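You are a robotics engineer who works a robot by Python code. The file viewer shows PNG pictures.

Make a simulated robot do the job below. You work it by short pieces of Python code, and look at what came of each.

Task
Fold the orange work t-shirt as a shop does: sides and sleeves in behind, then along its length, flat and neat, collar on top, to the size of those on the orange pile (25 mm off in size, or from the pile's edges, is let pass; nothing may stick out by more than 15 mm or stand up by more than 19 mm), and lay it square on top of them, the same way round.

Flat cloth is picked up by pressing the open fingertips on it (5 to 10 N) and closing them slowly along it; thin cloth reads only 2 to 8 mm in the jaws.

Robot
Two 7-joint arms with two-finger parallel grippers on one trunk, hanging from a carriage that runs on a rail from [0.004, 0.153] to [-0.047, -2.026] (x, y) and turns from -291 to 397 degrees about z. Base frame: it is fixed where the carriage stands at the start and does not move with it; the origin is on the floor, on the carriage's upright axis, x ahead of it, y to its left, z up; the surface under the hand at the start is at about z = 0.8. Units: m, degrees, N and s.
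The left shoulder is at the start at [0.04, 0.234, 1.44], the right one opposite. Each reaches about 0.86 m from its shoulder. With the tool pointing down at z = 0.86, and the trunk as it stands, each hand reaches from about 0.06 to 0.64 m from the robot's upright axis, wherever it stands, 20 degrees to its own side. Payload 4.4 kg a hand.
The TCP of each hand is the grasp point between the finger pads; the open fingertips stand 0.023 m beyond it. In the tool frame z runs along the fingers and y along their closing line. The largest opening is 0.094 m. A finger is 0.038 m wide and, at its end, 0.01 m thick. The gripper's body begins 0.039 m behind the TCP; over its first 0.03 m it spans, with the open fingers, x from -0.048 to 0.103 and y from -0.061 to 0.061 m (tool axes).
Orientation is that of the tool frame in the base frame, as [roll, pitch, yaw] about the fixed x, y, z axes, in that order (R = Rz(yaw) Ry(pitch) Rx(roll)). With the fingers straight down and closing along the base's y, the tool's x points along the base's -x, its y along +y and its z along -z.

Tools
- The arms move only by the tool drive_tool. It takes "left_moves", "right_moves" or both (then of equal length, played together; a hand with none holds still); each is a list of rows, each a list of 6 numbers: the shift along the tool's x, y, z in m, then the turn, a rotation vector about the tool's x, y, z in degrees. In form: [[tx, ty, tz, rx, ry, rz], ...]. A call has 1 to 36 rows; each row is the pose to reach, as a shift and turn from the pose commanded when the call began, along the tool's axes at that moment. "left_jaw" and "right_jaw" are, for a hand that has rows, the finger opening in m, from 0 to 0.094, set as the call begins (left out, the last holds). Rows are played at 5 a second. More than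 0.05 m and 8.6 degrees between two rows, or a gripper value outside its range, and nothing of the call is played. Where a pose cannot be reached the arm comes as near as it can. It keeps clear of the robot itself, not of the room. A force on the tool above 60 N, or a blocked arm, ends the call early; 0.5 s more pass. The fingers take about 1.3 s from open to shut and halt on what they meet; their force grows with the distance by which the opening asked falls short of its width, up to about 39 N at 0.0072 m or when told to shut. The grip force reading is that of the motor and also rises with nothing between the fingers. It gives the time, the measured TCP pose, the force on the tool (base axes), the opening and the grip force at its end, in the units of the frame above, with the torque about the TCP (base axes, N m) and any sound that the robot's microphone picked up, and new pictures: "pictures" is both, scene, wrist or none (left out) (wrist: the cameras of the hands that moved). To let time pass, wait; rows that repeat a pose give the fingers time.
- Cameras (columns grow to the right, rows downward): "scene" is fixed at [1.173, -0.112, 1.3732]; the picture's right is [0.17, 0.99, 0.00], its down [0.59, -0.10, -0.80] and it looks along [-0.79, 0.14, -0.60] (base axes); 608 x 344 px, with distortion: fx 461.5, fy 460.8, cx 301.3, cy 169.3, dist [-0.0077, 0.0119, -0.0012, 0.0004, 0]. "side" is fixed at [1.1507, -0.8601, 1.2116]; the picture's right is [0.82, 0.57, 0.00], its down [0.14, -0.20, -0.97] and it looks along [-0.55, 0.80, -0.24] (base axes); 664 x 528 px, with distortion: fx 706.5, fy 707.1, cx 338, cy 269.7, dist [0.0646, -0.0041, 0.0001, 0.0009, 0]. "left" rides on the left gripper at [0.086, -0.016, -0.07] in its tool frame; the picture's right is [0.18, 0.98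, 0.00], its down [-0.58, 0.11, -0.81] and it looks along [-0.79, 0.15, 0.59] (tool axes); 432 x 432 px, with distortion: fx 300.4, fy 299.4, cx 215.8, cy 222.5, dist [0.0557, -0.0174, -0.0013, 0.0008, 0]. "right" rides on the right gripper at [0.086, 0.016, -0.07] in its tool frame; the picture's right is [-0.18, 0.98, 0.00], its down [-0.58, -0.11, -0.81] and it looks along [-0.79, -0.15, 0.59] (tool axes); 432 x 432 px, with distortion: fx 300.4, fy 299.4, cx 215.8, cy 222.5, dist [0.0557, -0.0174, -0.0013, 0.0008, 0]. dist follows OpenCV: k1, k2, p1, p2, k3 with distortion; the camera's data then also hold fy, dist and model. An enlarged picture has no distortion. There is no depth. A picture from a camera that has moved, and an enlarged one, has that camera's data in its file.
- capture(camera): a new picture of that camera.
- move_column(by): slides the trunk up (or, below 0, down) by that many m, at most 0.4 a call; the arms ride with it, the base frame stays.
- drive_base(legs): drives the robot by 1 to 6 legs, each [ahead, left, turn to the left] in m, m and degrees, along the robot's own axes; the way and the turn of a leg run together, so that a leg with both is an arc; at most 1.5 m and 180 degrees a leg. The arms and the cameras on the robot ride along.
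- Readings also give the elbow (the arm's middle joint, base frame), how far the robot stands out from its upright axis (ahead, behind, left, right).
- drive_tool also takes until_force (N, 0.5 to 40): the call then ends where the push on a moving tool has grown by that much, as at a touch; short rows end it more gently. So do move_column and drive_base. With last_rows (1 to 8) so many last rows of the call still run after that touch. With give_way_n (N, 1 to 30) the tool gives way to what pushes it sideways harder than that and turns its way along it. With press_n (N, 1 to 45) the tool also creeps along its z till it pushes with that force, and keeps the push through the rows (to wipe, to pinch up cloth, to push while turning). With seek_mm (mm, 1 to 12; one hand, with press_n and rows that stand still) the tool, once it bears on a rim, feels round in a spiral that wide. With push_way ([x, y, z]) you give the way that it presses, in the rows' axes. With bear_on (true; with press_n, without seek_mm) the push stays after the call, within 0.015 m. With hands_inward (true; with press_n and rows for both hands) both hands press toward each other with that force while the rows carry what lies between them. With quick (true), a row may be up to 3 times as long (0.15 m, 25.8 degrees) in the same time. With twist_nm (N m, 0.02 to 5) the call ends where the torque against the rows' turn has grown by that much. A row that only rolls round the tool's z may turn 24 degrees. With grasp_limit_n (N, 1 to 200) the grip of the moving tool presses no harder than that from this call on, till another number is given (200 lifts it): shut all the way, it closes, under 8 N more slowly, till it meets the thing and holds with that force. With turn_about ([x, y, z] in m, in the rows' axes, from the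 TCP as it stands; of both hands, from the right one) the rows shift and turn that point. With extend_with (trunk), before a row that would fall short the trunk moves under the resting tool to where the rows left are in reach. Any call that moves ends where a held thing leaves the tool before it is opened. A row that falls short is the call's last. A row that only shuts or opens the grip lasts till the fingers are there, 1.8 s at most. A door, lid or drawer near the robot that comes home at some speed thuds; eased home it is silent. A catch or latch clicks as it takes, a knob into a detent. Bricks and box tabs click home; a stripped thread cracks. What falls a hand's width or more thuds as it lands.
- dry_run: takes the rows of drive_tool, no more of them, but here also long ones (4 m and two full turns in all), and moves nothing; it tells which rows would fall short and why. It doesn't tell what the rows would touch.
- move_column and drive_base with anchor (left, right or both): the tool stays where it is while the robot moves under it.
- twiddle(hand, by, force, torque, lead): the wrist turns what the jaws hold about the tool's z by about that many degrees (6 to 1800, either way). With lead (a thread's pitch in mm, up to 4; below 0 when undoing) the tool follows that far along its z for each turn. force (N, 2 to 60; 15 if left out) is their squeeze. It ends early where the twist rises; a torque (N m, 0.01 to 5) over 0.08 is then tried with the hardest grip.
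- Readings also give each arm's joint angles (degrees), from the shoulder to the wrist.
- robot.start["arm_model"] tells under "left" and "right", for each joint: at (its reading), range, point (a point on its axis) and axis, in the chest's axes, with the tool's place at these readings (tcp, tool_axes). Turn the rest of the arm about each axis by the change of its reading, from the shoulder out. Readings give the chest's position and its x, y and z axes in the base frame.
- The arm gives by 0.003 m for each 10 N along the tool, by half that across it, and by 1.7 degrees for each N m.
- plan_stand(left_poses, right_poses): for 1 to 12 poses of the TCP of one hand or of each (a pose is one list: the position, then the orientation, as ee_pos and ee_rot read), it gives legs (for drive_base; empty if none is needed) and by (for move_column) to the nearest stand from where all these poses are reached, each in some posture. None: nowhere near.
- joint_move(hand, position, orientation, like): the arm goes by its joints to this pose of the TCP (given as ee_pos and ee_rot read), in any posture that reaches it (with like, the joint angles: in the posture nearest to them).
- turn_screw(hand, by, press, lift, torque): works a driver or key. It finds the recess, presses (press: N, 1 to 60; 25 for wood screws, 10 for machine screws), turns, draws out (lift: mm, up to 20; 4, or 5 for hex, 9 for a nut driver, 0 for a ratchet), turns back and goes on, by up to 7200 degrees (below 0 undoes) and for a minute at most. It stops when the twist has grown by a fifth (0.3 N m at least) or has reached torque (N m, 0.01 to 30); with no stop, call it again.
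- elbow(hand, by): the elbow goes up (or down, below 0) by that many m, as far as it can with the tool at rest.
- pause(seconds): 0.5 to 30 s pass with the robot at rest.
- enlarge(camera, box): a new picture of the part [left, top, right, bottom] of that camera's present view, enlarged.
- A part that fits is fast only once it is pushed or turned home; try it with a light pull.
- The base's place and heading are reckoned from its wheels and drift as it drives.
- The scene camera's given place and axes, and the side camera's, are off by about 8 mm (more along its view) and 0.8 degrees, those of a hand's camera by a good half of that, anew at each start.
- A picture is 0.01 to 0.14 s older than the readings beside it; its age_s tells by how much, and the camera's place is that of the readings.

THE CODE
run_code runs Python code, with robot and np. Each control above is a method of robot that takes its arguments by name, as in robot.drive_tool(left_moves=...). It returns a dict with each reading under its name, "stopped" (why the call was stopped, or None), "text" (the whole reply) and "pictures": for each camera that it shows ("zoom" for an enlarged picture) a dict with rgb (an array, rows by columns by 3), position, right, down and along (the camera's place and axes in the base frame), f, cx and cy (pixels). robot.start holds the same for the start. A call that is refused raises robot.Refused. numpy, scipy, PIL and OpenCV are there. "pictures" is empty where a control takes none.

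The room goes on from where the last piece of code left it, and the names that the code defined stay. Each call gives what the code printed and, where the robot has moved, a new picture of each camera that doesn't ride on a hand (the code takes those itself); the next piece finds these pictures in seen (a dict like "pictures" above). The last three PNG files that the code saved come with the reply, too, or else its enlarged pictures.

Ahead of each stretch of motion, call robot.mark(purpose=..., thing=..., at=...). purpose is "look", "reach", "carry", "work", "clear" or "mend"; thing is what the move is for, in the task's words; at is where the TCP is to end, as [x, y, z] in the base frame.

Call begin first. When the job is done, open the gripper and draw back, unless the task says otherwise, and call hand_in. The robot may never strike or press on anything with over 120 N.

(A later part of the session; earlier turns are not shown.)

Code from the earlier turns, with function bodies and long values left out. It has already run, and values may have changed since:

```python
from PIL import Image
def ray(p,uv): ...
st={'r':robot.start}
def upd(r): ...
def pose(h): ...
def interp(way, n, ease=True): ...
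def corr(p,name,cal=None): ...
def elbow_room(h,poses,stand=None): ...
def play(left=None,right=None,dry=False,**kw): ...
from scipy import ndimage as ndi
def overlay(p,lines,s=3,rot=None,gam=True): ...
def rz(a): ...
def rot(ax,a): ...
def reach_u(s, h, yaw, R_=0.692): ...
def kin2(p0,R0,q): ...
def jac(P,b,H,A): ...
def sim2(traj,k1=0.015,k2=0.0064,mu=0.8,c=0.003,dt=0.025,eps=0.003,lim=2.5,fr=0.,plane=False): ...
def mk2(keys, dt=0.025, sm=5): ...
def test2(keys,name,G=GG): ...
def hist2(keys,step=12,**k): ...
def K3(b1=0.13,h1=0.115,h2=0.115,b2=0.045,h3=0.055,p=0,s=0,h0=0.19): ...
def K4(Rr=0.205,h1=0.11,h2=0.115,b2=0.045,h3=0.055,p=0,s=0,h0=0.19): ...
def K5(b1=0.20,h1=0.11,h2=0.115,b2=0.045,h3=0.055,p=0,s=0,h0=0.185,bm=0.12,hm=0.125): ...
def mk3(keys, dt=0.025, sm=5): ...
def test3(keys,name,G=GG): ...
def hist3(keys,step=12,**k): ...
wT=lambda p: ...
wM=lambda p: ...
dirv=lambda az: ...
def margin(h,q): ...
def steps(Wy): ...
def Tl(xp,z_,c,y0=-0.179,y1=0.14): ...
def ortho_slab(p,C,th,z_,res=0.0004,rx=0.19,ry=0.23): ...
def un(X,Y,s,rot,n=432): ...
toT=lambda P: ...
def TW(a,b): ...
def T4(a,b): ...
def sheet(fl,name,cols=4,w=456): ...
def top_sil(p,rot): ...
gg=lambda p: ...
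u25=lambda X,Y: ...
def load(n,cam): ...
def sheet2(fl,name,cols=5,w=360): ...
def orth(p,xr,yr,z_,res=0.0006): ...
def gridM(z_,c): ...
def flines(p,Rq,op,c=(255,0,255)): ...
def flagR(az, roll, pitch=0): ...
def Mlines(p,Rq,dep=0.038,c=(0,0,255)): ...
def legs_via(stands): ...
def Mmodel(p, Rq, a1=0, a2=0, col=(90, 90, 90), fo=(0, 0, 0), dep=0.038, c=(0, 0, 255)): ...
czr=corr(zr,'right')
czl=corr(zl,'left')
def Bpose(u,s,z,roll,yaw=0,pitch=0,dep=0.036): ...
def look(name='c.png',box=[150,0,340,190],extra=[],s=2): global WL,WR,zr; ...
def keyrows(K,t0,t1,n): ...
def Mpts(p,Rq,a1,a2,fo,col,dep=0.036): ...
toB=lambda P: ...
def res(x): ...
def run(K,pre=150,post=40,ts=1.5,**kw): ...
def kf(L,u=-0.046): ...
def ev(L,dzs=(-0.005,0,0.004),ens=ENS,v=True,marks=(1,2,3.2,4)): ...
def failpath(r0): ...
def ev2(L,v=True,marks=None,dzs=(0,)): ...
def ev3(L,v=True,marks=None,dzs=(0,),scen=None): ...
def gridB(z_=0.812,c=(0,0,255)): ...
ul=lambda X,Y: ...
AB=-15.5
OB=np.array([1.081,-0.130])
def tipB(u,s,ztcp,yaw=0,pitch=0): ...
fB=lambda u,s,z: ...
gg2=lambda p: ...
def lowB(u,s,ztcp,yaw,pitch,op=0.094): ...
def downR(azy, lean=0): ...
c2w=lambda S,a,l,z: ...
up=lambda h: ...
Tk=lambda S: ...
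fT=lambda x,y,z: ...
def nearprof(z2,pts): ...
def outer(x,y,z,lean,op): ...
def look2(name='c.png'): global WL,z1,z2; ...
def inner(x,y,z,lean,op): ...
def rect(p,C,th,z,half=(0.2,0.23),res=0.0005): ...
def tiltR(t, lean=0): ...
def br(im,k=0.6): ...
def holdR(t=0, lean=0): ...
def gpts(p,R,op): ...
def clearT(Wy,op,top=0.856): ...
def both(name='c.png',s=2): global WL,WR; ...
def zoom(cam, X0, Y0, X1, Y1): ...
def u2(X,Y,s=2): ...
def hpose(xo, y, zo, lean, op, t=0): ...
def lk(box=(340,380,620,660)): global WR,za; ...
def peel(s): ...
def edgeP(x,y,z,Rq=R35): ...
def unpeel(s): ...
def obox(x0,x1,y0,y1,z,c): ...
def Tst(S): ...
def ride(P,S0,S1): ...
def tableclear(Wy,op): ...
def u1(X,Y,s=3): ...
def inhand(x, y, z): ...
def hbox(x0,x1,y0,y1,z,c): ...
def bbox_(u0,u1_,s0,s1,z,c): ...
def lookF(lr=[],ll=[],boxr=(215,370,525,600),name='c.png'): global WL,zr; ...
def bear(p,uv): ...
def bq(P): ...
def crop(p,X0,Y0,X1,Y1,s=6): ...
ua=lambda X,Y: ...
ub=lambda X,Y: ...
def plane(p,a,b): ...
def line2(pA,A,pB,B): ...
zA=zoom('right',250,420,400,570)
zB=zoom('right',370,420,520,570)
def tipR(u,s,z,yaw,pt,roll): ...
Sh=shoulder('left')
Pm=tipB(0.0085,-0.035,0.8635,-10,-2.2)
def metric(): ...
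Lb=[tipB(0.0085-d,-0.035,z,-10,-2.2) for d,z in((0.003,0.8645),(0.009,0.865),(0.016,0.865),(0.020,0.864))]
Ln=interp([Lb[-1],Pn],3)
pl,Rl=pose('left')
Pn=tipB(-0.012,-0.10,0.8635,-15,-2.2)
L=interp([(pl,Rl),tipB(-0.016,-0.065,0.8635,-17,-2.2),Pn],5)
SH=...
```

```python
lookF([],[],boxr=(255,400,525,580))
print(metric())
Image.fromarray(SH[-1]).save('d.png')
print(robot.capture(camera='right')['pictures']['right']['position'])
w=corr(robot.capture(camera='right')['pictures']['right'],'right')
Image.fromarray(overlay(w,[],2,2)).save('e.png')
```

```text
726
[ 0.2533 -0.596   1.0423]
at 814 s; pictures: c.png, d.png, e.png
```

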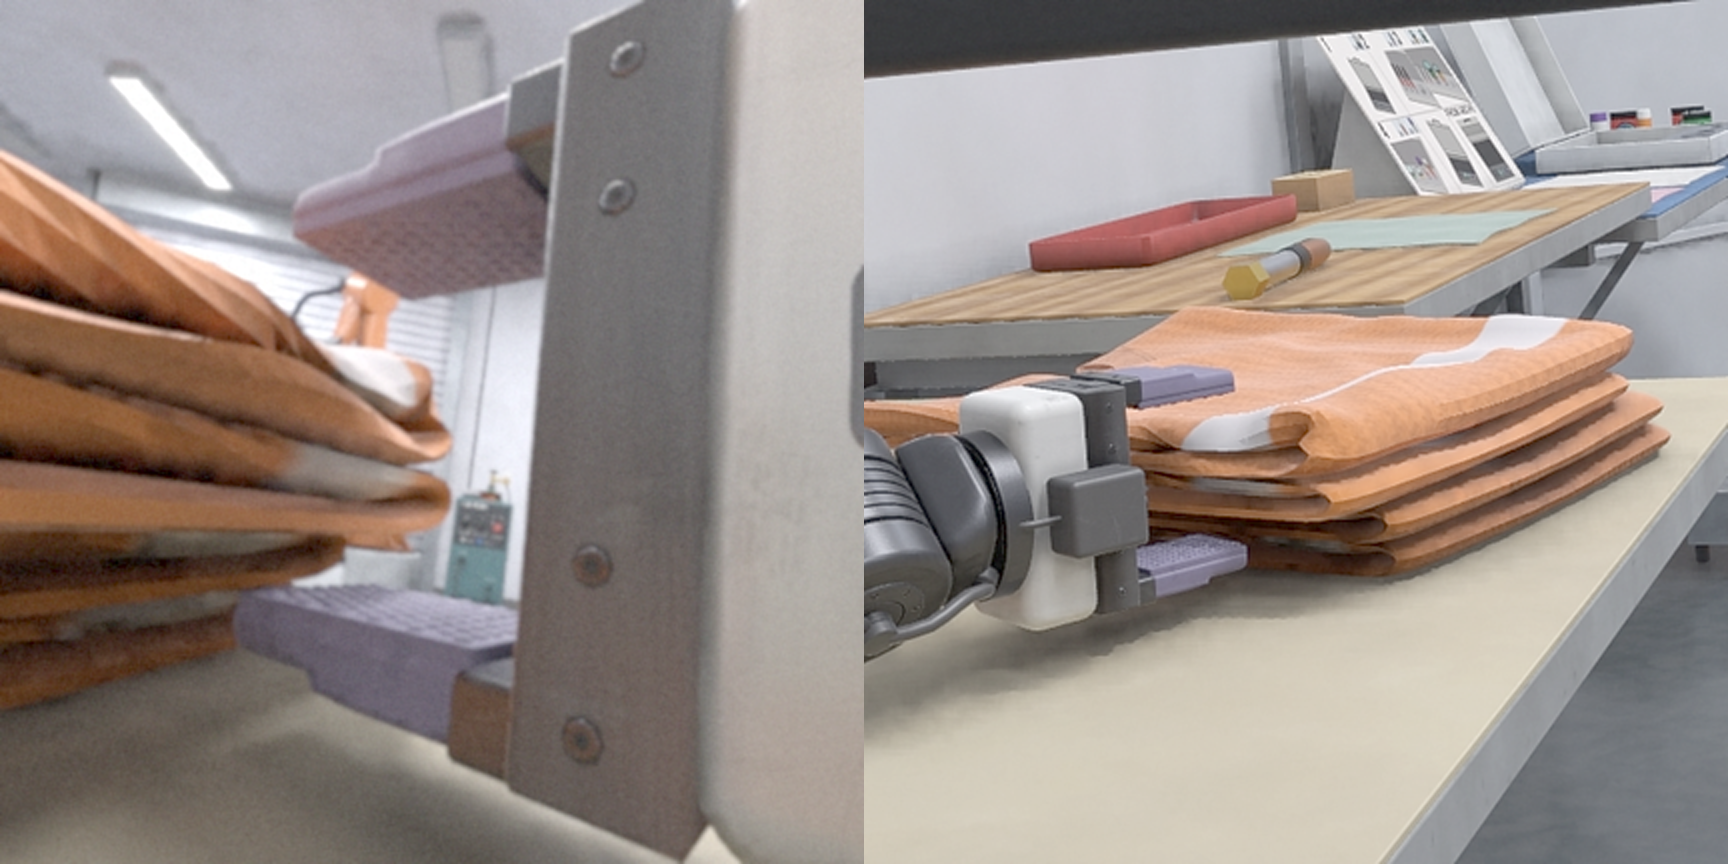

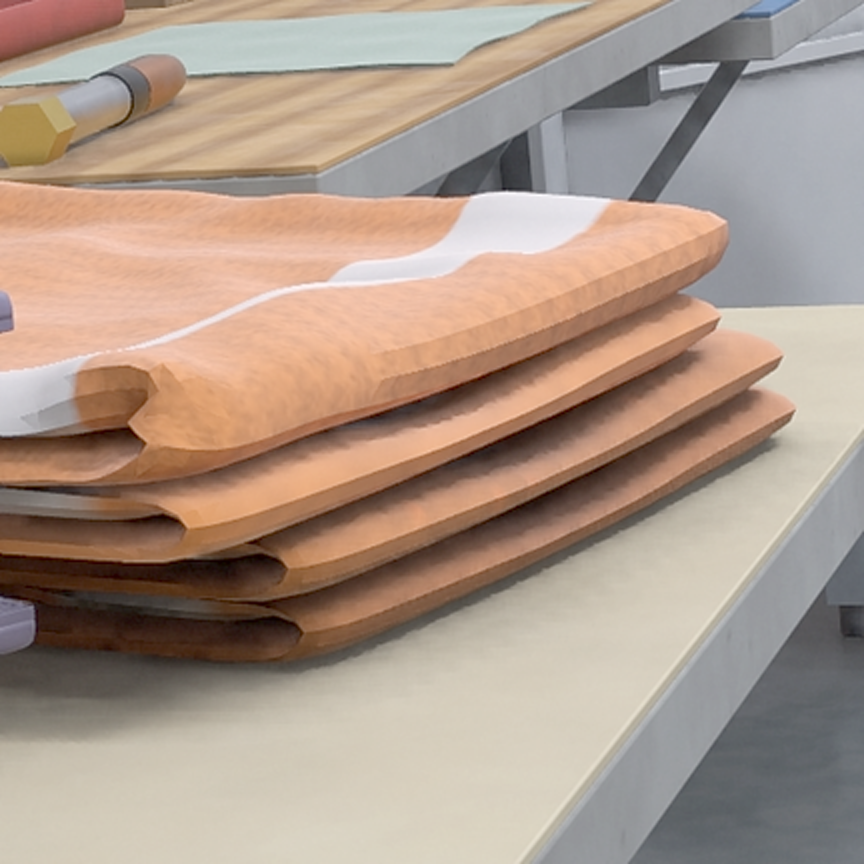

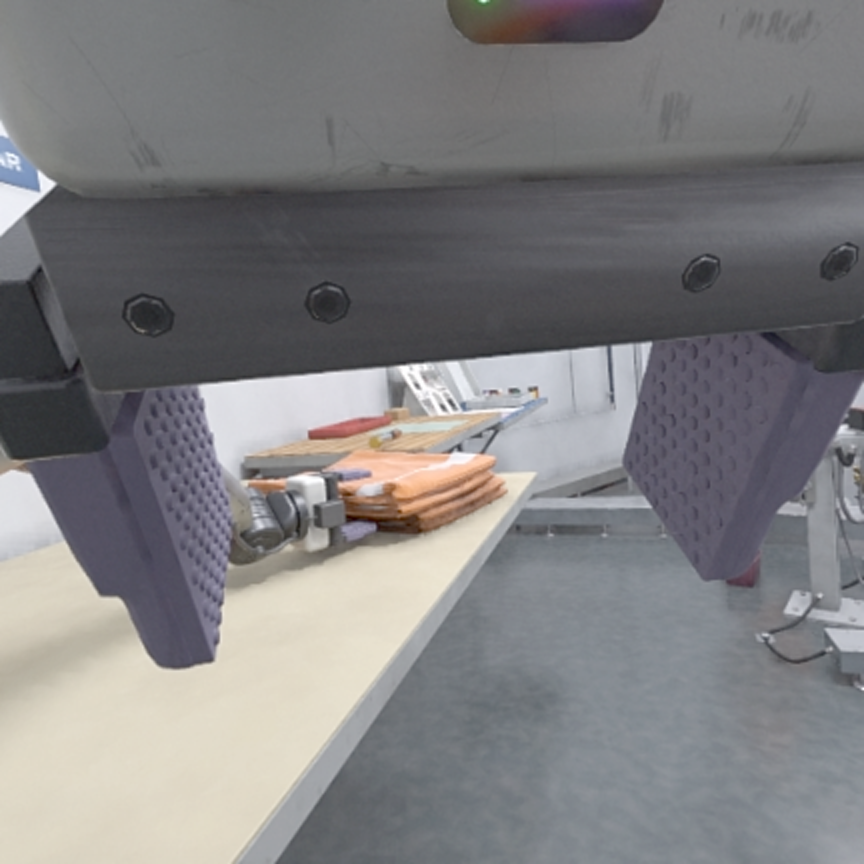

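```python
zT=0.8561
lines=bbox_(-0.025,0.252,-0.170,0.188,zT,(0,255,0))
z1=zoom('right',210,420,370,580);z2=zoom('right',300,400,460,560)
Image.fromarray(np.hstack([overlay(z1,lines,2,2),overlay(z2,lines,2,2)])).save('c.png')
Image.fromarray(np.hstack([overlay(z1,[],2,2),overlay(z2,[],2,2)])).save('d.png')
```

```text
at 814 s; pictures: c.png, d.png
```

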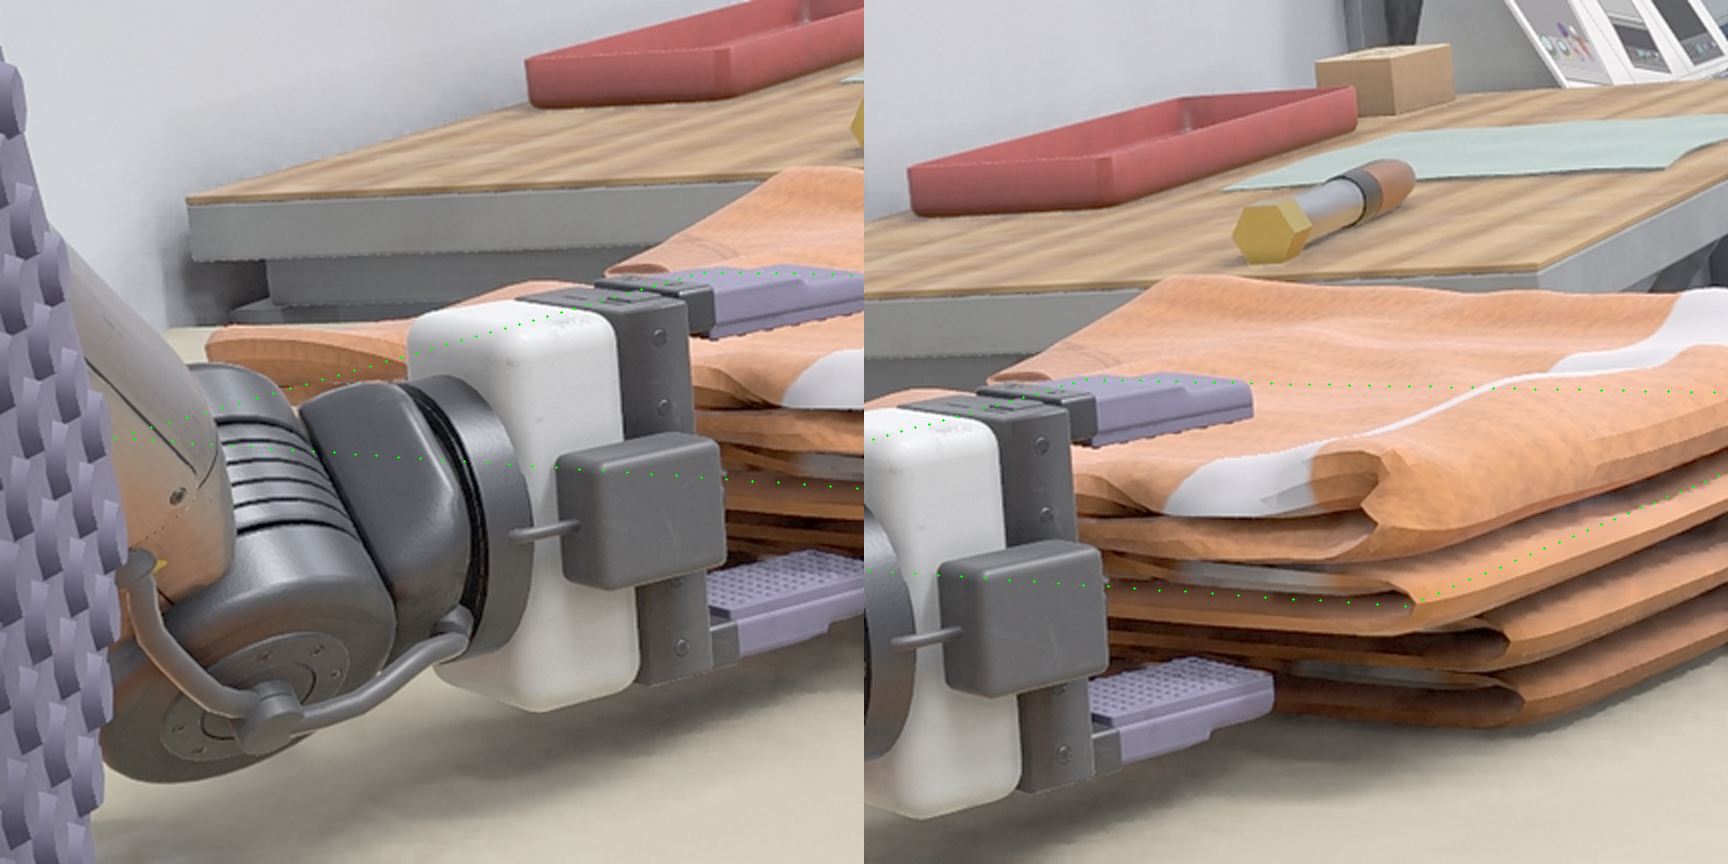

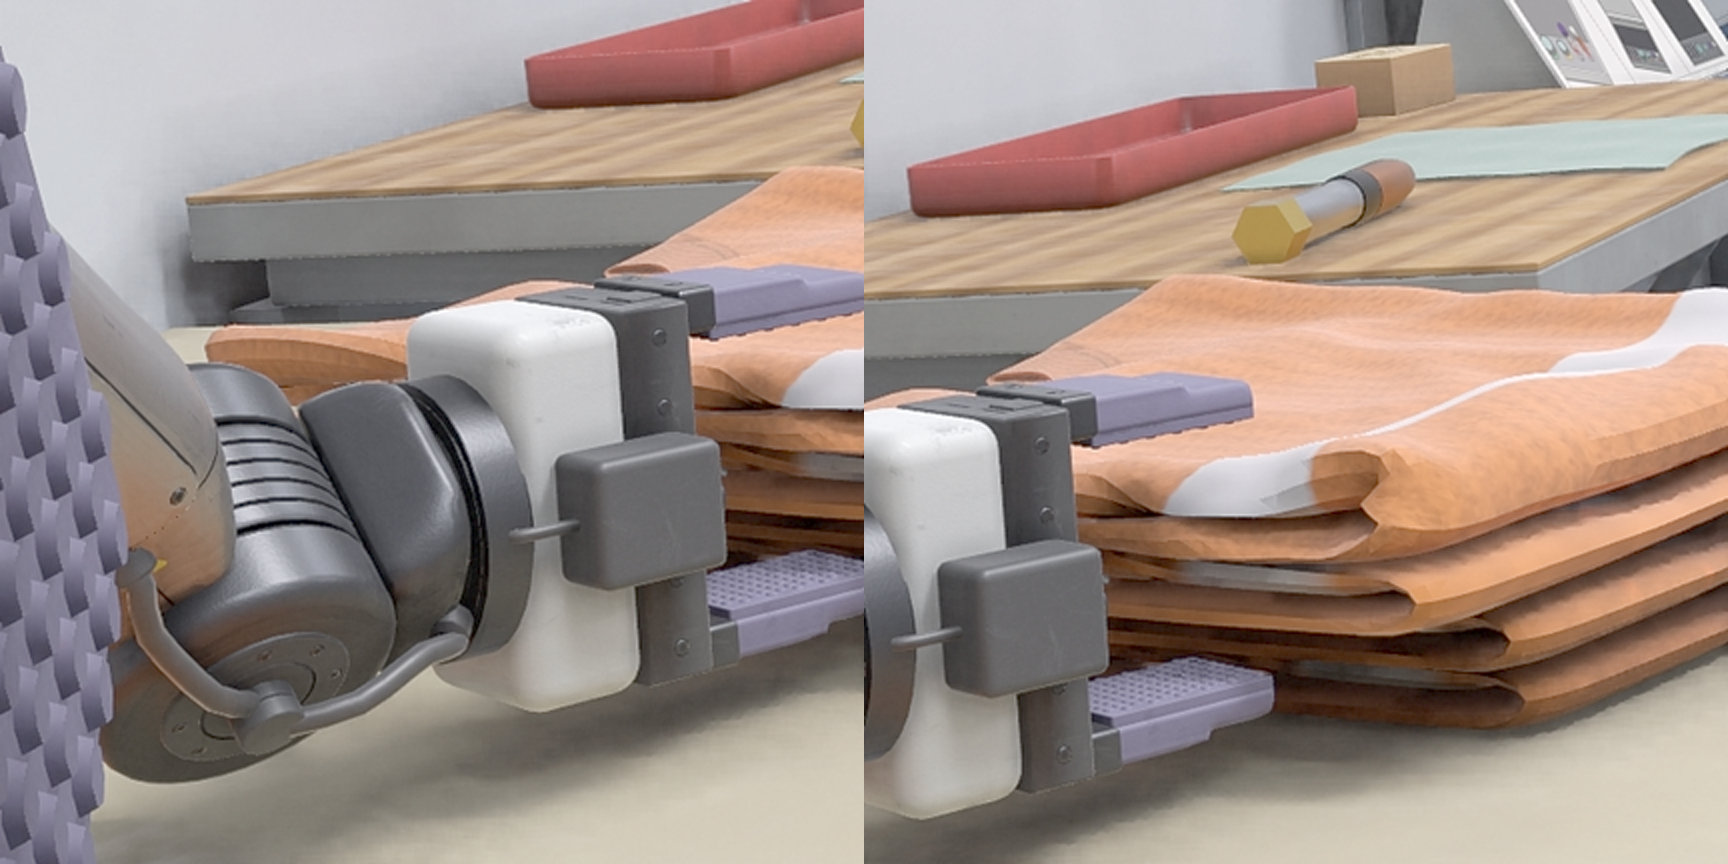

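```python
import os,time
L=[]
for k,v in list(globals().items()):
    if isinstance(v,dict) and 'rgb' in v and 'position' in v:
        L.append((k,np.round(v['position'],3).tolist(),np.round(v['along'],2).tolist(),round(float(v['f'])),v['rgb'].shape[:2]))
for l in L[-70:]: print(l)
print(len(L),len(SH))
print([(f,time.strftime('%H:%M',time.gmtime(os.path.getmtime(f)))) for f in sorted(os.listdir('.'),key=os.path.getmtime)][-20:], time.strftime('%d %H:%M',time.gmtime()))
```

```text
('L7', [0.941, -0.216, 0.918], [0.72, 0.63, -0.27], 300, (432, 432))
('Z13', [0.941, -0.216, 0.918], [0.72, 0.63, -0.27], 997, (432, 432))
('ZD4', [1.151, -0.86, 1.212], [-0.55, 0.8, -0.24], 3623, (524, 664))
('L8', [0.66, -0.268, 1.0], [0.79, 0.16, -0.59], 300, (432, 432))
('ZD5', [1.151, -0.86, 1.212], [-0.55, 0.8, -0.24], 4069, (524, 664))
('La', [0.756, -0.348, 0.896], [0.77, 0.23, -0.59], 300, (432, 432))
('R9', [0.323, -0.342, 0.943], [0.79, -0.14, -0.59], 300, (432, 432))
('Ra', [0.324, -0.345, 0.893], [0.8, -0.15, -0.59], 300, (432, 432))
('Z14', [0.737, -0.335, 0.938], [0.79, 0.14, -0.59], 768, (432, 432))
('zc', [0.145, -0.1, 0.894], [0.88, -0.47, -0.12], 1004, (432, 432))
('WL', [1.006, -0.1, 0.851], [0.11, -0.99, 0.12], 300, (432, 432))
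('WR', [0.254, -0.596, 1.048], [0.95, 0.31, -0.08], 300, (432, 432))
('ZS', [1.173, -0.112, 1.373], [-0.79, 0.14, -0.6], 1766, (346, 608))
('ZDs', [1.151, -0.86, 1.212], [-0.55, 0.8, -0.24], 1586, (524, 664))
('Rb', [0.775, 0.026, 0.892], [0.81, -0.15, -0.57], 300, (432, 432))
('ZDa', [1.151, -0.86, 1.212], [-0.55, 0.8, -0.24], 1586, (524, 664))
('ZDb', [1.151, -0.86, 1.212], [-0.55, 0.8, -0.24], 1577, (524, 664))
('Rc_', [0.705, -0.272, 0.99], [0.85, 0.0, -0.52], 300, (432, 432))
('Lc_', [0.324, -0.185, 0.986], [0.8, -0.13, -0.59], 300, (432, 432))
('ZDc', [1.151, -0.86, 1.212], [-0.55, 0.8, -0.24], 5250, (524, 664))
('Zr_', [0.705, -0.272, 0.99], [0.85, 0.0, -0.52], 1084, (432, 432))
('Zp', [0.705, -0.272, 0.99], [0.85, 0.0, -0.52], 573, (432, 432))
('pc', [1.168, -0.11, 1.375], [-0.8, 0.13, -0.59], 462, (344, 608))
('sc', [1.168, -0.11, 1.375], [-0.8, 0.13, -0.59], 462, (344, 608))
('sd', [1.149, -0.859, 1.21], [-0.55, 0.8, -0.24], 706, (528, 664))
('m1', [1.168, -0.11, 1.375], [-0.8, 0.13, -0.59], 2304, (1189, 1372))
('m2', [1.149, -0.859, 1.21], [-0.55, 0.8, -0.24], 3511, (1154, 1874))
('zs_', [1.168, -0.11, 1.375], [-0.8, 0.13, -0.59], 739, (346, 608))
('pw', [0.989, 0.005, 0.896], [0.3, -0.94, 0.15], 300, (432, 432))
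('PW1', [0.989, -0.129, 1.278], [0.14, -0.17, -0.98], 300, (432, 432))
('PW2', [1.038, -0.125, 1.004], [0.12, -0.19, -0.97], 300, (432, 432))
('w', [0.254, -0.596, 1.047], [0.95, 0.31, -0.08], 300, (432, 432))
('zc_', [1.173, -0.112, 1.373], [-0.79, 0.14, -0.6], 858, (346, 608))
('zs2', [1.149, -0.859, 1.21], [-0.55, 0.8, -0.24], 1586, (524, 664))
('zc2', [1.168, -0.11, 1.375], [-0.8, 0.13, -0.59], 858, (346, 608))
('zl', [0.377, -0.146, 0.974], [0.7, -0.38, -0.61], 490, (432, 432))
('zl2', [0.273, -0.319, 0.914], [0.62, 0.72, -0.32], 456, (432, 432))
('zr', [0.254, -0.596, 1.047], [0.95, 0.31, -0.08], 965, (432, 432))
('z1', [0.254, -0.596, 1.047], [0.95, 0.31, -0.08], 1625, (432, 432))
('z2', [0.254, -0.596, 1.047], [0.95, 0.31, -0.08], 1622, (432, 432))
('z3', [1.149, -0.859, 1.21], [-0.55, 0.8, -0.24], 2868, (524, 664))
('cR', [0.597, -0.551, 0.898], [-0.92, 0.34, 0.18], 300, (432, 432))
('cL', [0.961, -0.006, 0.856], [0.37, -0.92, 0.15], 300, (432, 432))
('ma', [1.168, -0.11, 1.375], [-0.8, 0.13, -0.59], 2301, (1128, 1298))
('mb', [1.149, -0.859, 1.21], [-0.55, 0.8, -0.24], 3511, (1184, 1835))
('c2', [0.624, -0.642, 0.833], [-0.93, 0.34, 0.15], 817, (432, 432))
('c3', [0.191, -0.486, 0.794], [0.99, -0.02, 0.14], 473, (432, 432))
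('z4', [1.149, -0.859, 1.21], [-0.55, 0.8, -0.24], 1424, (524, 664))
('z5', [1.173, -0.112, 1.373], [-0.79, 0.14, -0.6], 1442, (346, 608))
('z6', [1.151, -0.86, 1.212], [-0.55, 0.8, -0.24], 2258, (524, 664))
('c4', [1.168, -0.11, 1.375], [-0.8, 0.13, -0.59], 2651, (346, 608))
('c5', [1.168, -0.11, 1.375], [-0.8, 0.13, -0.59], 1442, (346, 608))
('c6', [1.149, -0.859, 1.21], [-0.55, 0.8, -0.24], 2258, (524, 664))
('cs', [1.149, -0.859, 1.21], [-0.55, 0.8, -0.24], 706, (528, 664))
('czr', [0.349, -0.66, 1.131], [0.65, 0.76, 0.0], 654, (432, 432))
('czl', [0.796, -0.227, 1.239], [0.54, -0.28, -0.8], 664, (432, 432))
('p_', [1.149, -0.859, 1.21], [-0.55, 0.8, -0.24], 706, (528, 664))
('z7', [0.349, -0.66, 1.13], [0.65, 0.76, 0.0], 1825, (432, 432))
('z8', [1.149, -0.859, 1.21], [-0.55, 0.8, -0.24], 4801, (524, 664))
('zr2', [0.349, -0.66, 1.13], [0.65, 0.76, 0.0], 941, (432, 432))
('z9', [0.349, -0.66, 1.13], [0.65, 0.76, 0.0], 1832, (432, 432))
('p480', [1.168, -0.11, 1.375], [-0.8, 0.13, -0.59], 462, (344, 608))
('za', [0.089, -0.167, 0.892], [0.88, -0.46, -0.07], 1302, (432, 432))
('zb', [0.341, -0.445, 0.981], [-0.61, 0.63, -0.47], 760, (432, 432))
('z1a', [1.168, -0.11, 1.375], [-0.8, 0.13, -0.59], 2271, (346, 608))
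('z1b', [1.168, -0.11, 1.375], [-0.8, 0.13, -0.59], 2271, (346, 608))
('z1c', [1.168, -0.11, 1.375], [-0.8, 0.13, -0.59], 2271, (346, 608))
('Wp', [0.851, -0.005, 0.907], [0.36, -0.92, 0.16], 300, (432, 432))
('zA', [0.253, -0.596, 1.047], [0.95, 0.31, -0.08], 1733, (432, 432))
('zB', [0.253, -0.596, 1.047], [0.95, 0.31, -0.08], 1731, (432, 432))
100 16
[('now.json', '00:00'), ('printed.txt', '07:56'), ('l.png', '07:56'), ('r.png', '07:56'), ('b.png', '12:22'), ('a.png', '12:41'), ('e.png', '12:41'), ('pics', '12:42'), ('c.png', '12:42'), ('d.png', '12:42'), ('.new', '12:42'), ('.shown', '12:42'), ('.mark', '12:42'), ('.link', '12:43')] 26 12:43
at 814 s; pictures: none, as the robot has not moved
```

```python
Image.fromarray(np.hstack([overlay(zA,[],2,2),overlay(zB,[],2,2)])).save('c.png')
Image.fromarray(np.hstack([SH[0],SH[-1]])).save('d.png')
Image.fromarray(np.hstack([overlay(czl,[],2,2),overlay(czr,[],2,2)])).save('e.png')
```

```text
at 814 s; pictures: c.png, d.png, e.png
```

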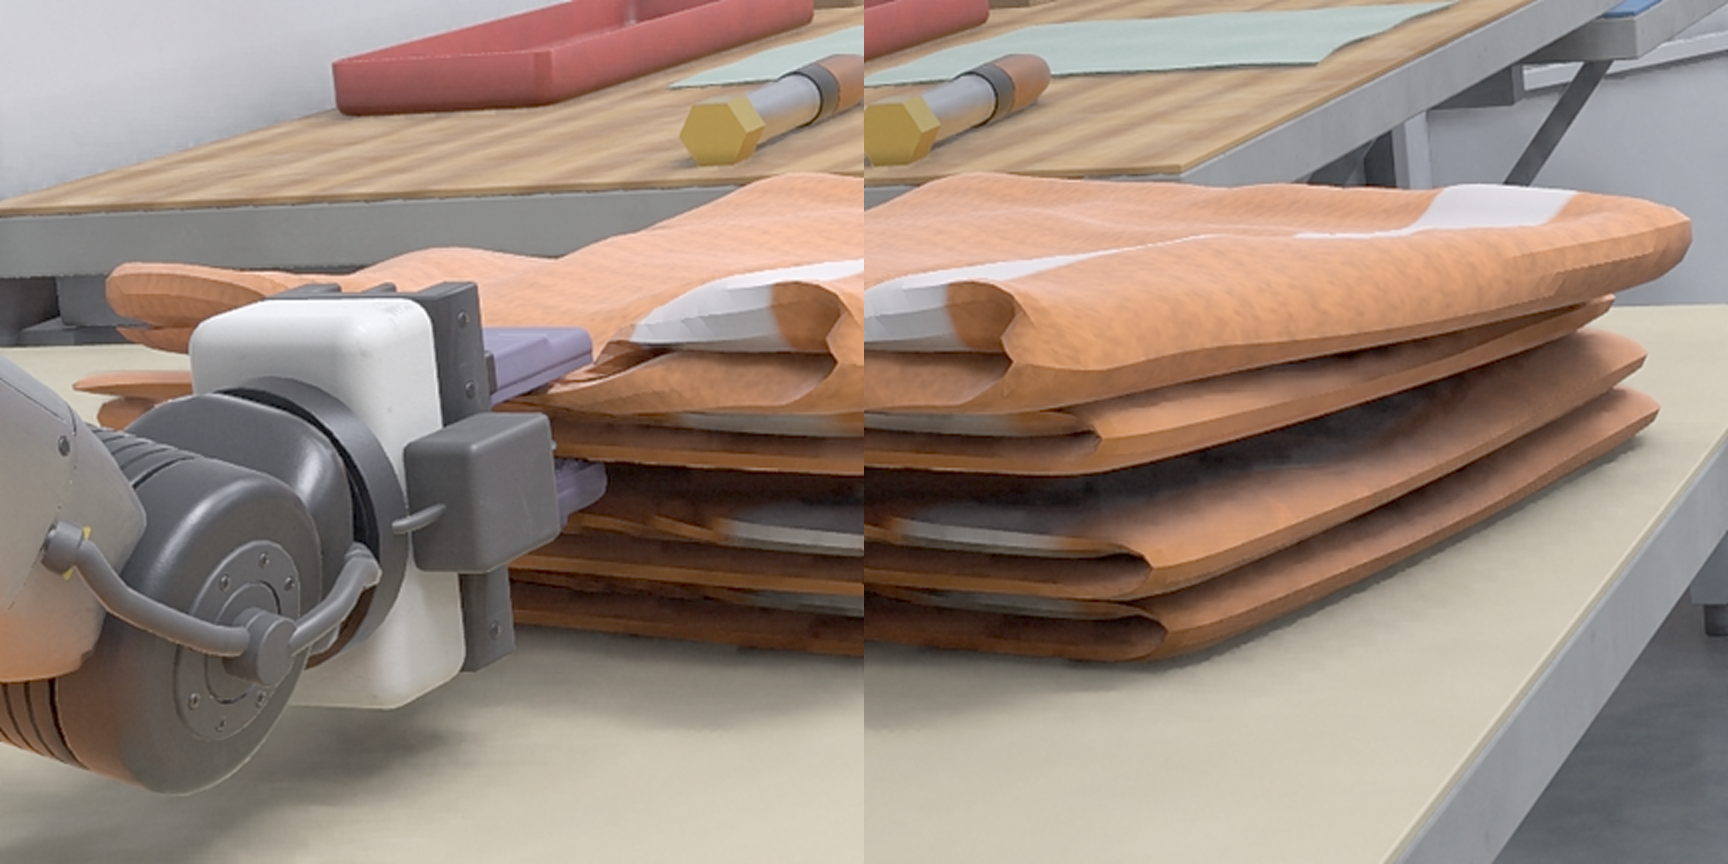

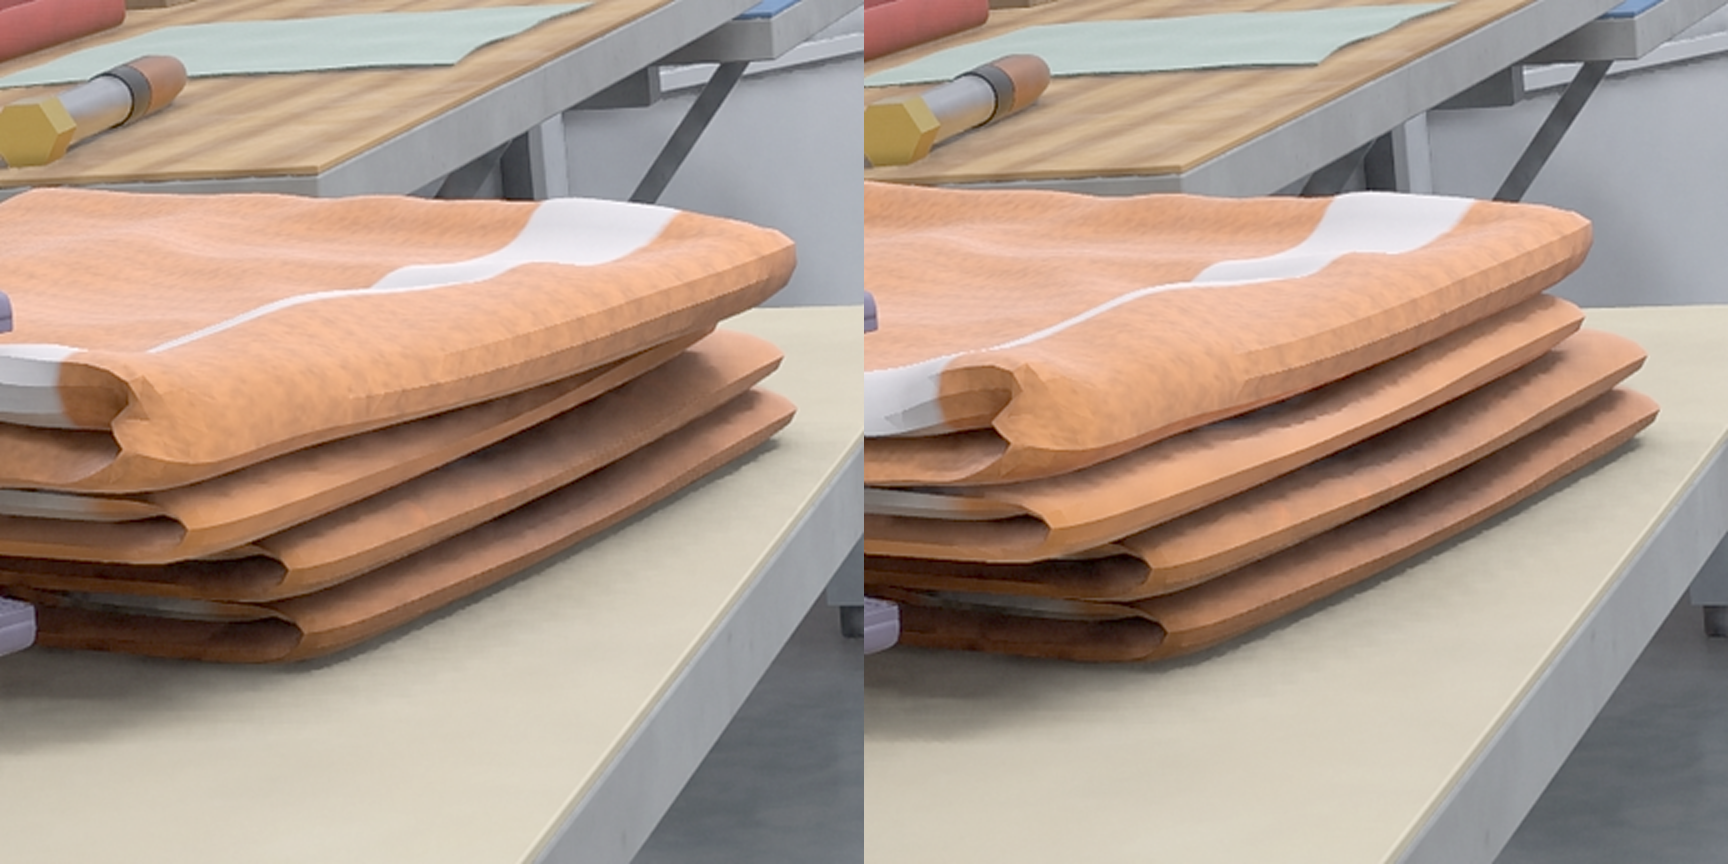

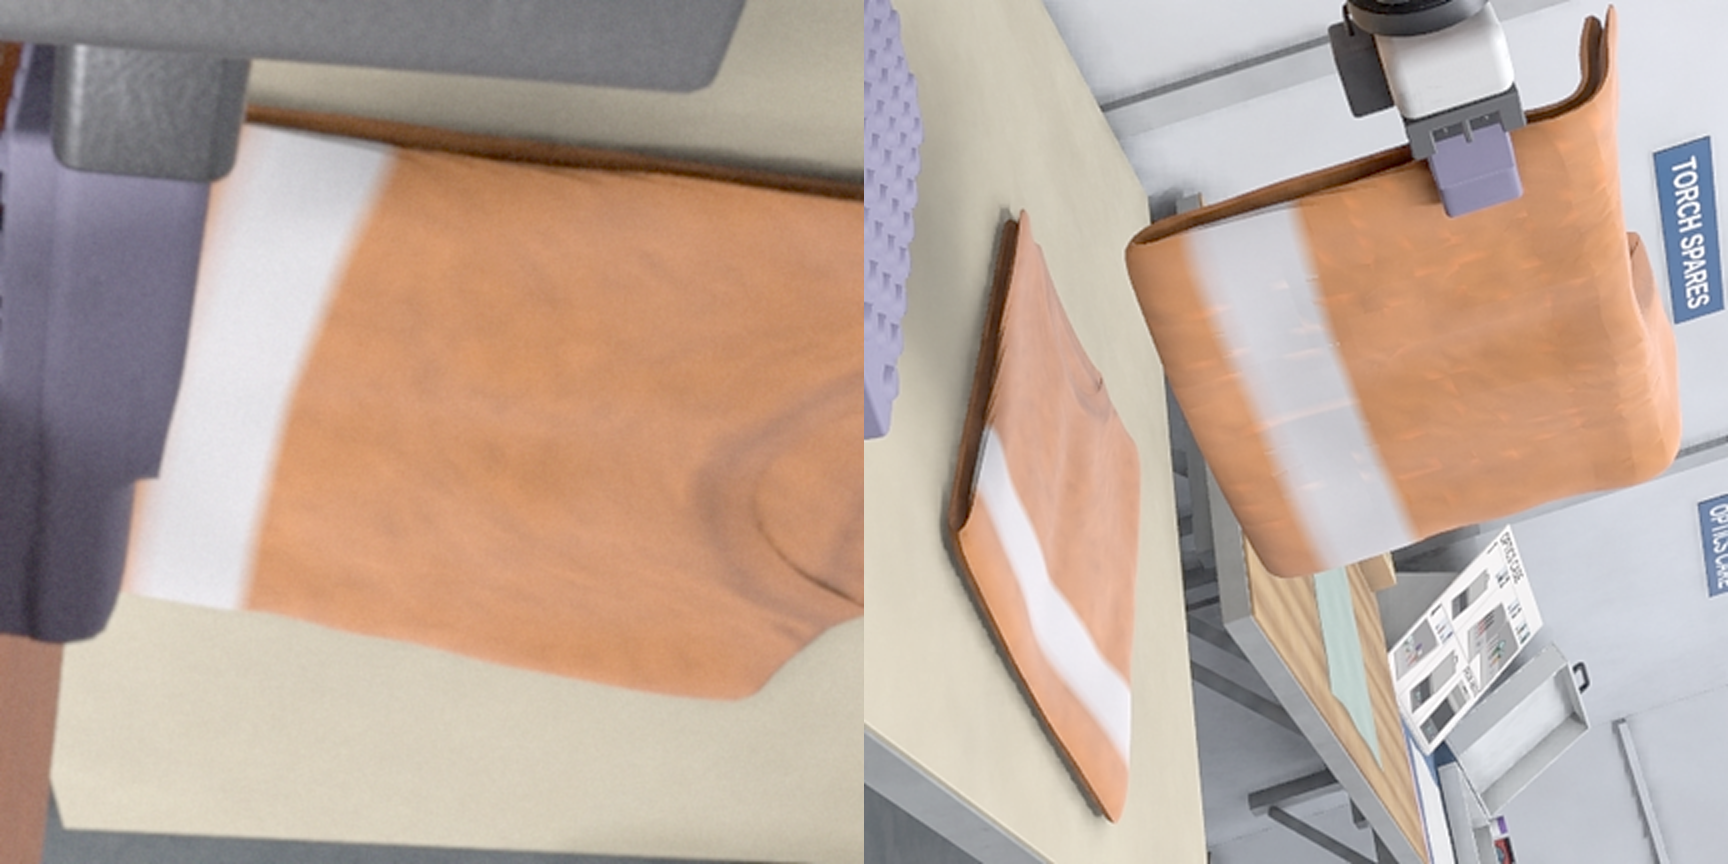

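```python
def rayB(p,X,Y):
    c,v=ray(p,u2(X,Y).reshape(1,2));v=v[0]
    cb=np.r_[rz(-AB)@(c[:2]-OB),c[2]];vb=np.r_[rz(-AB)@v[:2],v[2]];return cb,vb
def atu(p,X,Y,u):
    c,v=rayB(p,X,Y);return (c+v*(u-c[0])/v[0]).round(4)
def ats(p,X,Y,s):
    c,v=rayB(p,X,Y);return (c+v*(s-c[1])/v[1]).round(4)
zN=zoom('right',370,420,520,570)
print('then: T near fold',ats(zB,239,438,-0.170),'far',atu(zB,750,303,0.275))
print('now : T near fold',ats(zN,187,530,-0.170),'far',atu(zN,719,320,0.252))
print('M near fold',ats(zN,288,570,-0.170),'far',atu(zN,782,358,0.296),' B',ats(zN,303,630,-0.167),atu(zN,795,412,0.304))
u_then=ats(zB,239,438,-0.170)[0]
for du in(0,0.005):
  Tc=atu(zA,73,385,u_then+du);print('T collar corner then',Tc)
  for ov in(0,0.01,0.02): print('  shirt collar corner now if overhang',ov,atu(z1,207,345,-0.025+du-ov))
print('shirt near fold',[ats(zN,145,445,s) for s in(-0.16,-0.17)],[ats(zN,163,400,s) for s in(-0.16,-0.17)])
print('shirt far fold',[atu(zN,727,235,u) for u in(0.24,0.25,0.26)])
print('shirt far collar',[atu(z2,1165-864,277,u) for u in(0.24,0.25,0.26)])
```

```text
then: T near fold [ 0.0039 -0.17    0.8721] far [ 0.275  -0.1715  0.8528]
now : T near fold [-0.0205 -0.17    0.8553] far [ 0.252  -0.1725  0.8522]
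M near fold [ 0.0193 -0.17    0.8351] far [ 0.296  -0.1702  0.8311]  B [ 0.0274 -0.167   0.8172] [ 0.304  -0.1691  0.8119]
T collar corner then [0.0039 0.1402 0.8758]
  shirt collar corner now if overhang 0 [-0.025   0.1386  0.8873]
  shirt collar corner now if overhang 0.01 [-0.035   0.1261  0.8897]
  shirt collar corner now if overhang 0.02 [-0.045   0.1136  0.8922]
T collar corner then [0.0089 0.1461 0.8746]
  shirt collar corner now if overhang 0 [-0.02    0.1448  0.886 ]
  shirt collar corner now if overhang 0.01 [-0.03    0.1323  0.8885]
  shirt collar corner now if overhang 0.02 [-0.04    0.1199  0.891 ]
shirt near fold [array([-0.0207, -0.16  ,  0.8758]), array([-0.0335, -0.17  ,  0.8791])] [array([-0.0119, -0.16  ,  0.8849]), array([-0.0248, -0.17  ,  0.8881])]
shirt far fold [array([ 0.24  , -0.1841,  0.8807]), array([ 0.25  , -0.1788,  0.8789]), array([ 0.26  , -0.1735,  0.8771])]
shirt far collar [array([0.24  , 0.1318, 0.8981]), array([0.25  , 0.1406, 0.8965]), array([0.26  , 0.1494, 0.8948])]
at 814 s; pictures: 1336_zoom.png
```

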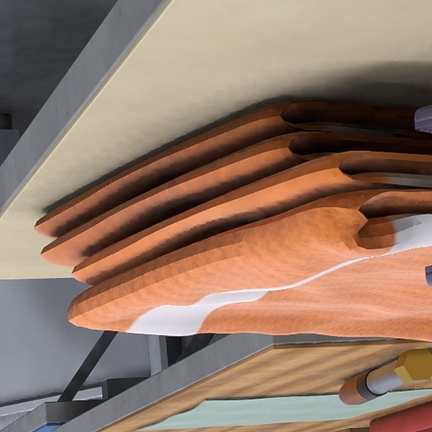

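```python
def lowP(u,s,z,yaw,pitch,op,back=0.0):
    # point on the lower pad, 'back' behind its tip, is at (u,s,z)
    Rq=flagR(AB+yaw,0,pitch);d=Rq.apply([0,-op/2,0.023-back]);assert d[2]<0
    return (fB(u,s,z)-d,Rq)
sG=-0.085
Pa=tipB(-0.008,sG,0.8655,0,-0.5)
Wa=interp([pose('left'),Pa],4)
Pg=tipB(-0.008,sG,0.868,0,0)
Pe=tipB(0.038,sG,0.868,0,0)
Ws=interp([Pg,Pe],5)
opR=0.068
uE=0.025
Wr=[tipB(0.038,sG,0.874,0,0),tipB(0.038,sG,0.881,0,-1),lowP(uE,sG,0.853,0,-5,opR,0.013),lowP(uE,sG,0.853,0,-11,opR,0.013),lowP(uE,sG,0.8535,0,-17,opR,0.013),lowP(uE,sG,0.854,0,-20,opR,0.013)]
Wr+=[lowP(uE-d,sG,0.854+dz,0,-20,opR,0.013) for d,dz in((0.008,0),(0.02,-0.001),(0.034,-0.004),(0.044,-0.008))]
print(steps([pose('left')]+Wa),steps([Pg]+Ws),steps([Pe]+Wr))
for p_,R_ in Wr: print(toB(p_), round(gpts(p_,R_,opR)[:,2].min(),4), toB(p_+R_.apply([0,-opR/2-0.01,0.023])),toB(p_+R_.apply([0,opR/2,0.023])))
print(elbow_room('left',Wa+[Pg]+Ws+Wr))
play(Wa+[Pg]+Ws+Wr,None,dry=True)
```

```text
(np.float64(0.0031), np.float64(4.56)) (np.float64(0.0117), np.float64(0.0)) (np.float64(0.0143), np.float64(6.0))
[ 0.015 -0.085  0.055] 0.813 [ 0.038 -0.085  0.011] [ 0.038 -0.085  0.089]
[ 0.015 -0.085  0.063] 0.8211 [ 0.037 -0.085  0.018] [ 0.039 -0.085  0.096]
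[ 0.018 -0.085  0.069] 0.8304 [ 0.037 -0.085  0.023] [ 0.044 -0.085  0.101]
[ 0.022 -0.085  0.07 ] 0.8358 [ 0.036 -0.085  0.022] [ 0.051 -0.085  0.099]
[ 0.025 -0.085  0.07 ] 0.8401 [ 0.035 -0.085  0.021] [ 0.057 -0.085  0.096]
[ 0.027 -0.085  0.071] 0.8402 [ 0.034 -0.085  0.021] [ 0.06  -0.085  0.095]
[ 0.019 -0.085  0.071] 0.8402 [ 0.026 -0.085  0.021] [ 0.052 -0.085  0.095]
[ 0.007 -0.085  0.07 ] 0.8392 [ 0.014 -0.085  0.02 ] [ 0.04  -0.085  0.094]
[-0.007 -0.085  0.067] 0.8362 [-0.    -0.085  0.017] [ 0.026 -0.085  0.091]
[-0.017 -0.085  0.063] 0.8322 [-0.01  -0.085  0.013] [ 0.016 -0.085  0.087]
reach max 0.706, elbow y max -0.037, z min 0.803
left hand would fall short: row 16 (row 16: joint 1, 7 at its end (1 is at the shoulder); short by 0.004 m and 4.0 degrees; another posture of the arm reaches the last pose; with extend_with the robot looks for a place from which the rows are in reach)
at 814 s; pictures: scene, side
```

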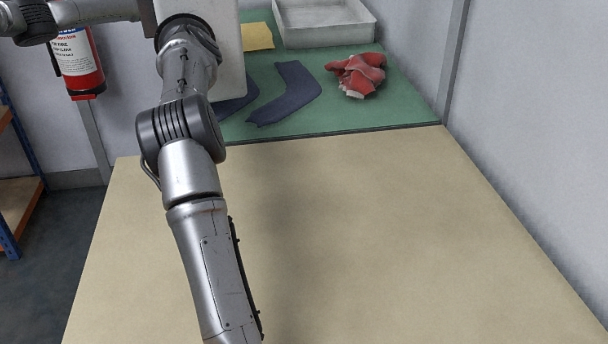

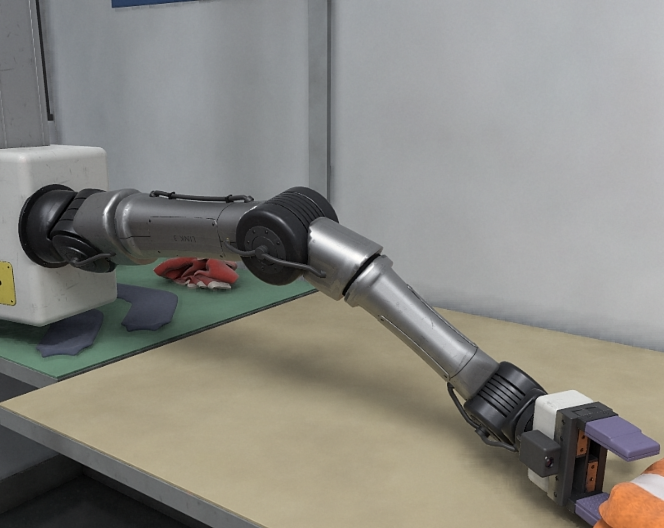

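```python
print(st['r']['left_joint angles']);print([(j['range']) for j in robot.start['arm_model']['left']['joints']] if 'joints' in robot.start['arm_model']['left'] else robot.start['arm_model']['left'])
Wr=[tipB(0.038,sG,0.874,0,0),tipB(0.038,sG,0.881,2,-1),lowP(uE,sG,0.853,5,-5,opR,0.013),lowP(uE,sG,0.853,8,-10,opR,0.013),lowP(uE-0.001,sG,0.8535,10,-15,opR,0.013),lowP(uE-0.004,sG,0.854,11,-18,opR,0.013)]
Wr+=[lowP(uE-d,sG,0.854+dz,11,-18,opR,0.013) for d,dz in((0.012,0),(0.024,-0.001),(0.036,-0.004),(0.044,-0.008))]
print(steps([Pe]+Wr))
for w_ in Wr: print(elbow_room('left',[w_]))
play(Wa+[Pg]+Ws+Wr,None,dry=True)
```

```text
[-41.6, 103.8, -61.0, 48.3, -42.0, -51.7, 133.4]
{'at': [20.3, -6.88, 10.35, 96.24, -10.96, -114.87, -12.09], 'range': [[-66.0, 170.0], [-23.0, 147.0], [-147.0, 147.0], [2.0, 144.0], [-164.0, 164.0], [-115.0, 115.0], [-172.0, 172.0]], 'point': [[0.04, 0.1614, 0.0], [0.04, 0.2344, 0.0], [0.0787, 0.2209, -0.1046], [0.1981, 0.1951, -0.3387], [0.3044, 0.2118, -0.3227], [0.5007, 0.2539, -0.2297], [0.5007, 0.2539, -0.2847]], 'axis': [[0.0, -1.0, 0.0], [0.9379, 0.0, 0.3469], [-0.3444, 0.1197, 0.9311], [0.1276, -0.9767, 0.1728], [-0.8872, -0.1903, -0.4204], [0.2096, -0.9778, 0.0002], [0.0001, 0.0003, 1.0]], 'slides': [False, False, False, False, False, False, False], 'tcp': [0.5007, 0.2539, -0.3917], 'tool_axes': [[-1.0, -0.0001, 0.0001], [-0.0001, 1.0, -0.0003], [-0.0001, -0.0003, -1.0]]}
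(np.float64(0.0124), np.float64(5.83))
reach max 0.695, elbow y max -0.123, z min 0.883
reach max 0.692, elbow y max -0.116, z min 0.878
reach max 0.691, elbow y max -0.118, z min 0.885
reach max 0.692, elbow y max -0.128, z min 0.897
reach max 0.695, elbow y max -0.140, z min 0.914
reach max 0.695, elbow y max -0.143, z min 0.919
reach max 0.688, elbow y max -0.120, z min 0.898
reach max 0.676, elbow y max -0.095, z min 0.874
reach max 0.665, elbow y max -0.075, z min 0.854
reach max 0.658, elbow y max -0.064, z min 0.842
every row is in reach
at 814 s; pictures: scene, side
```

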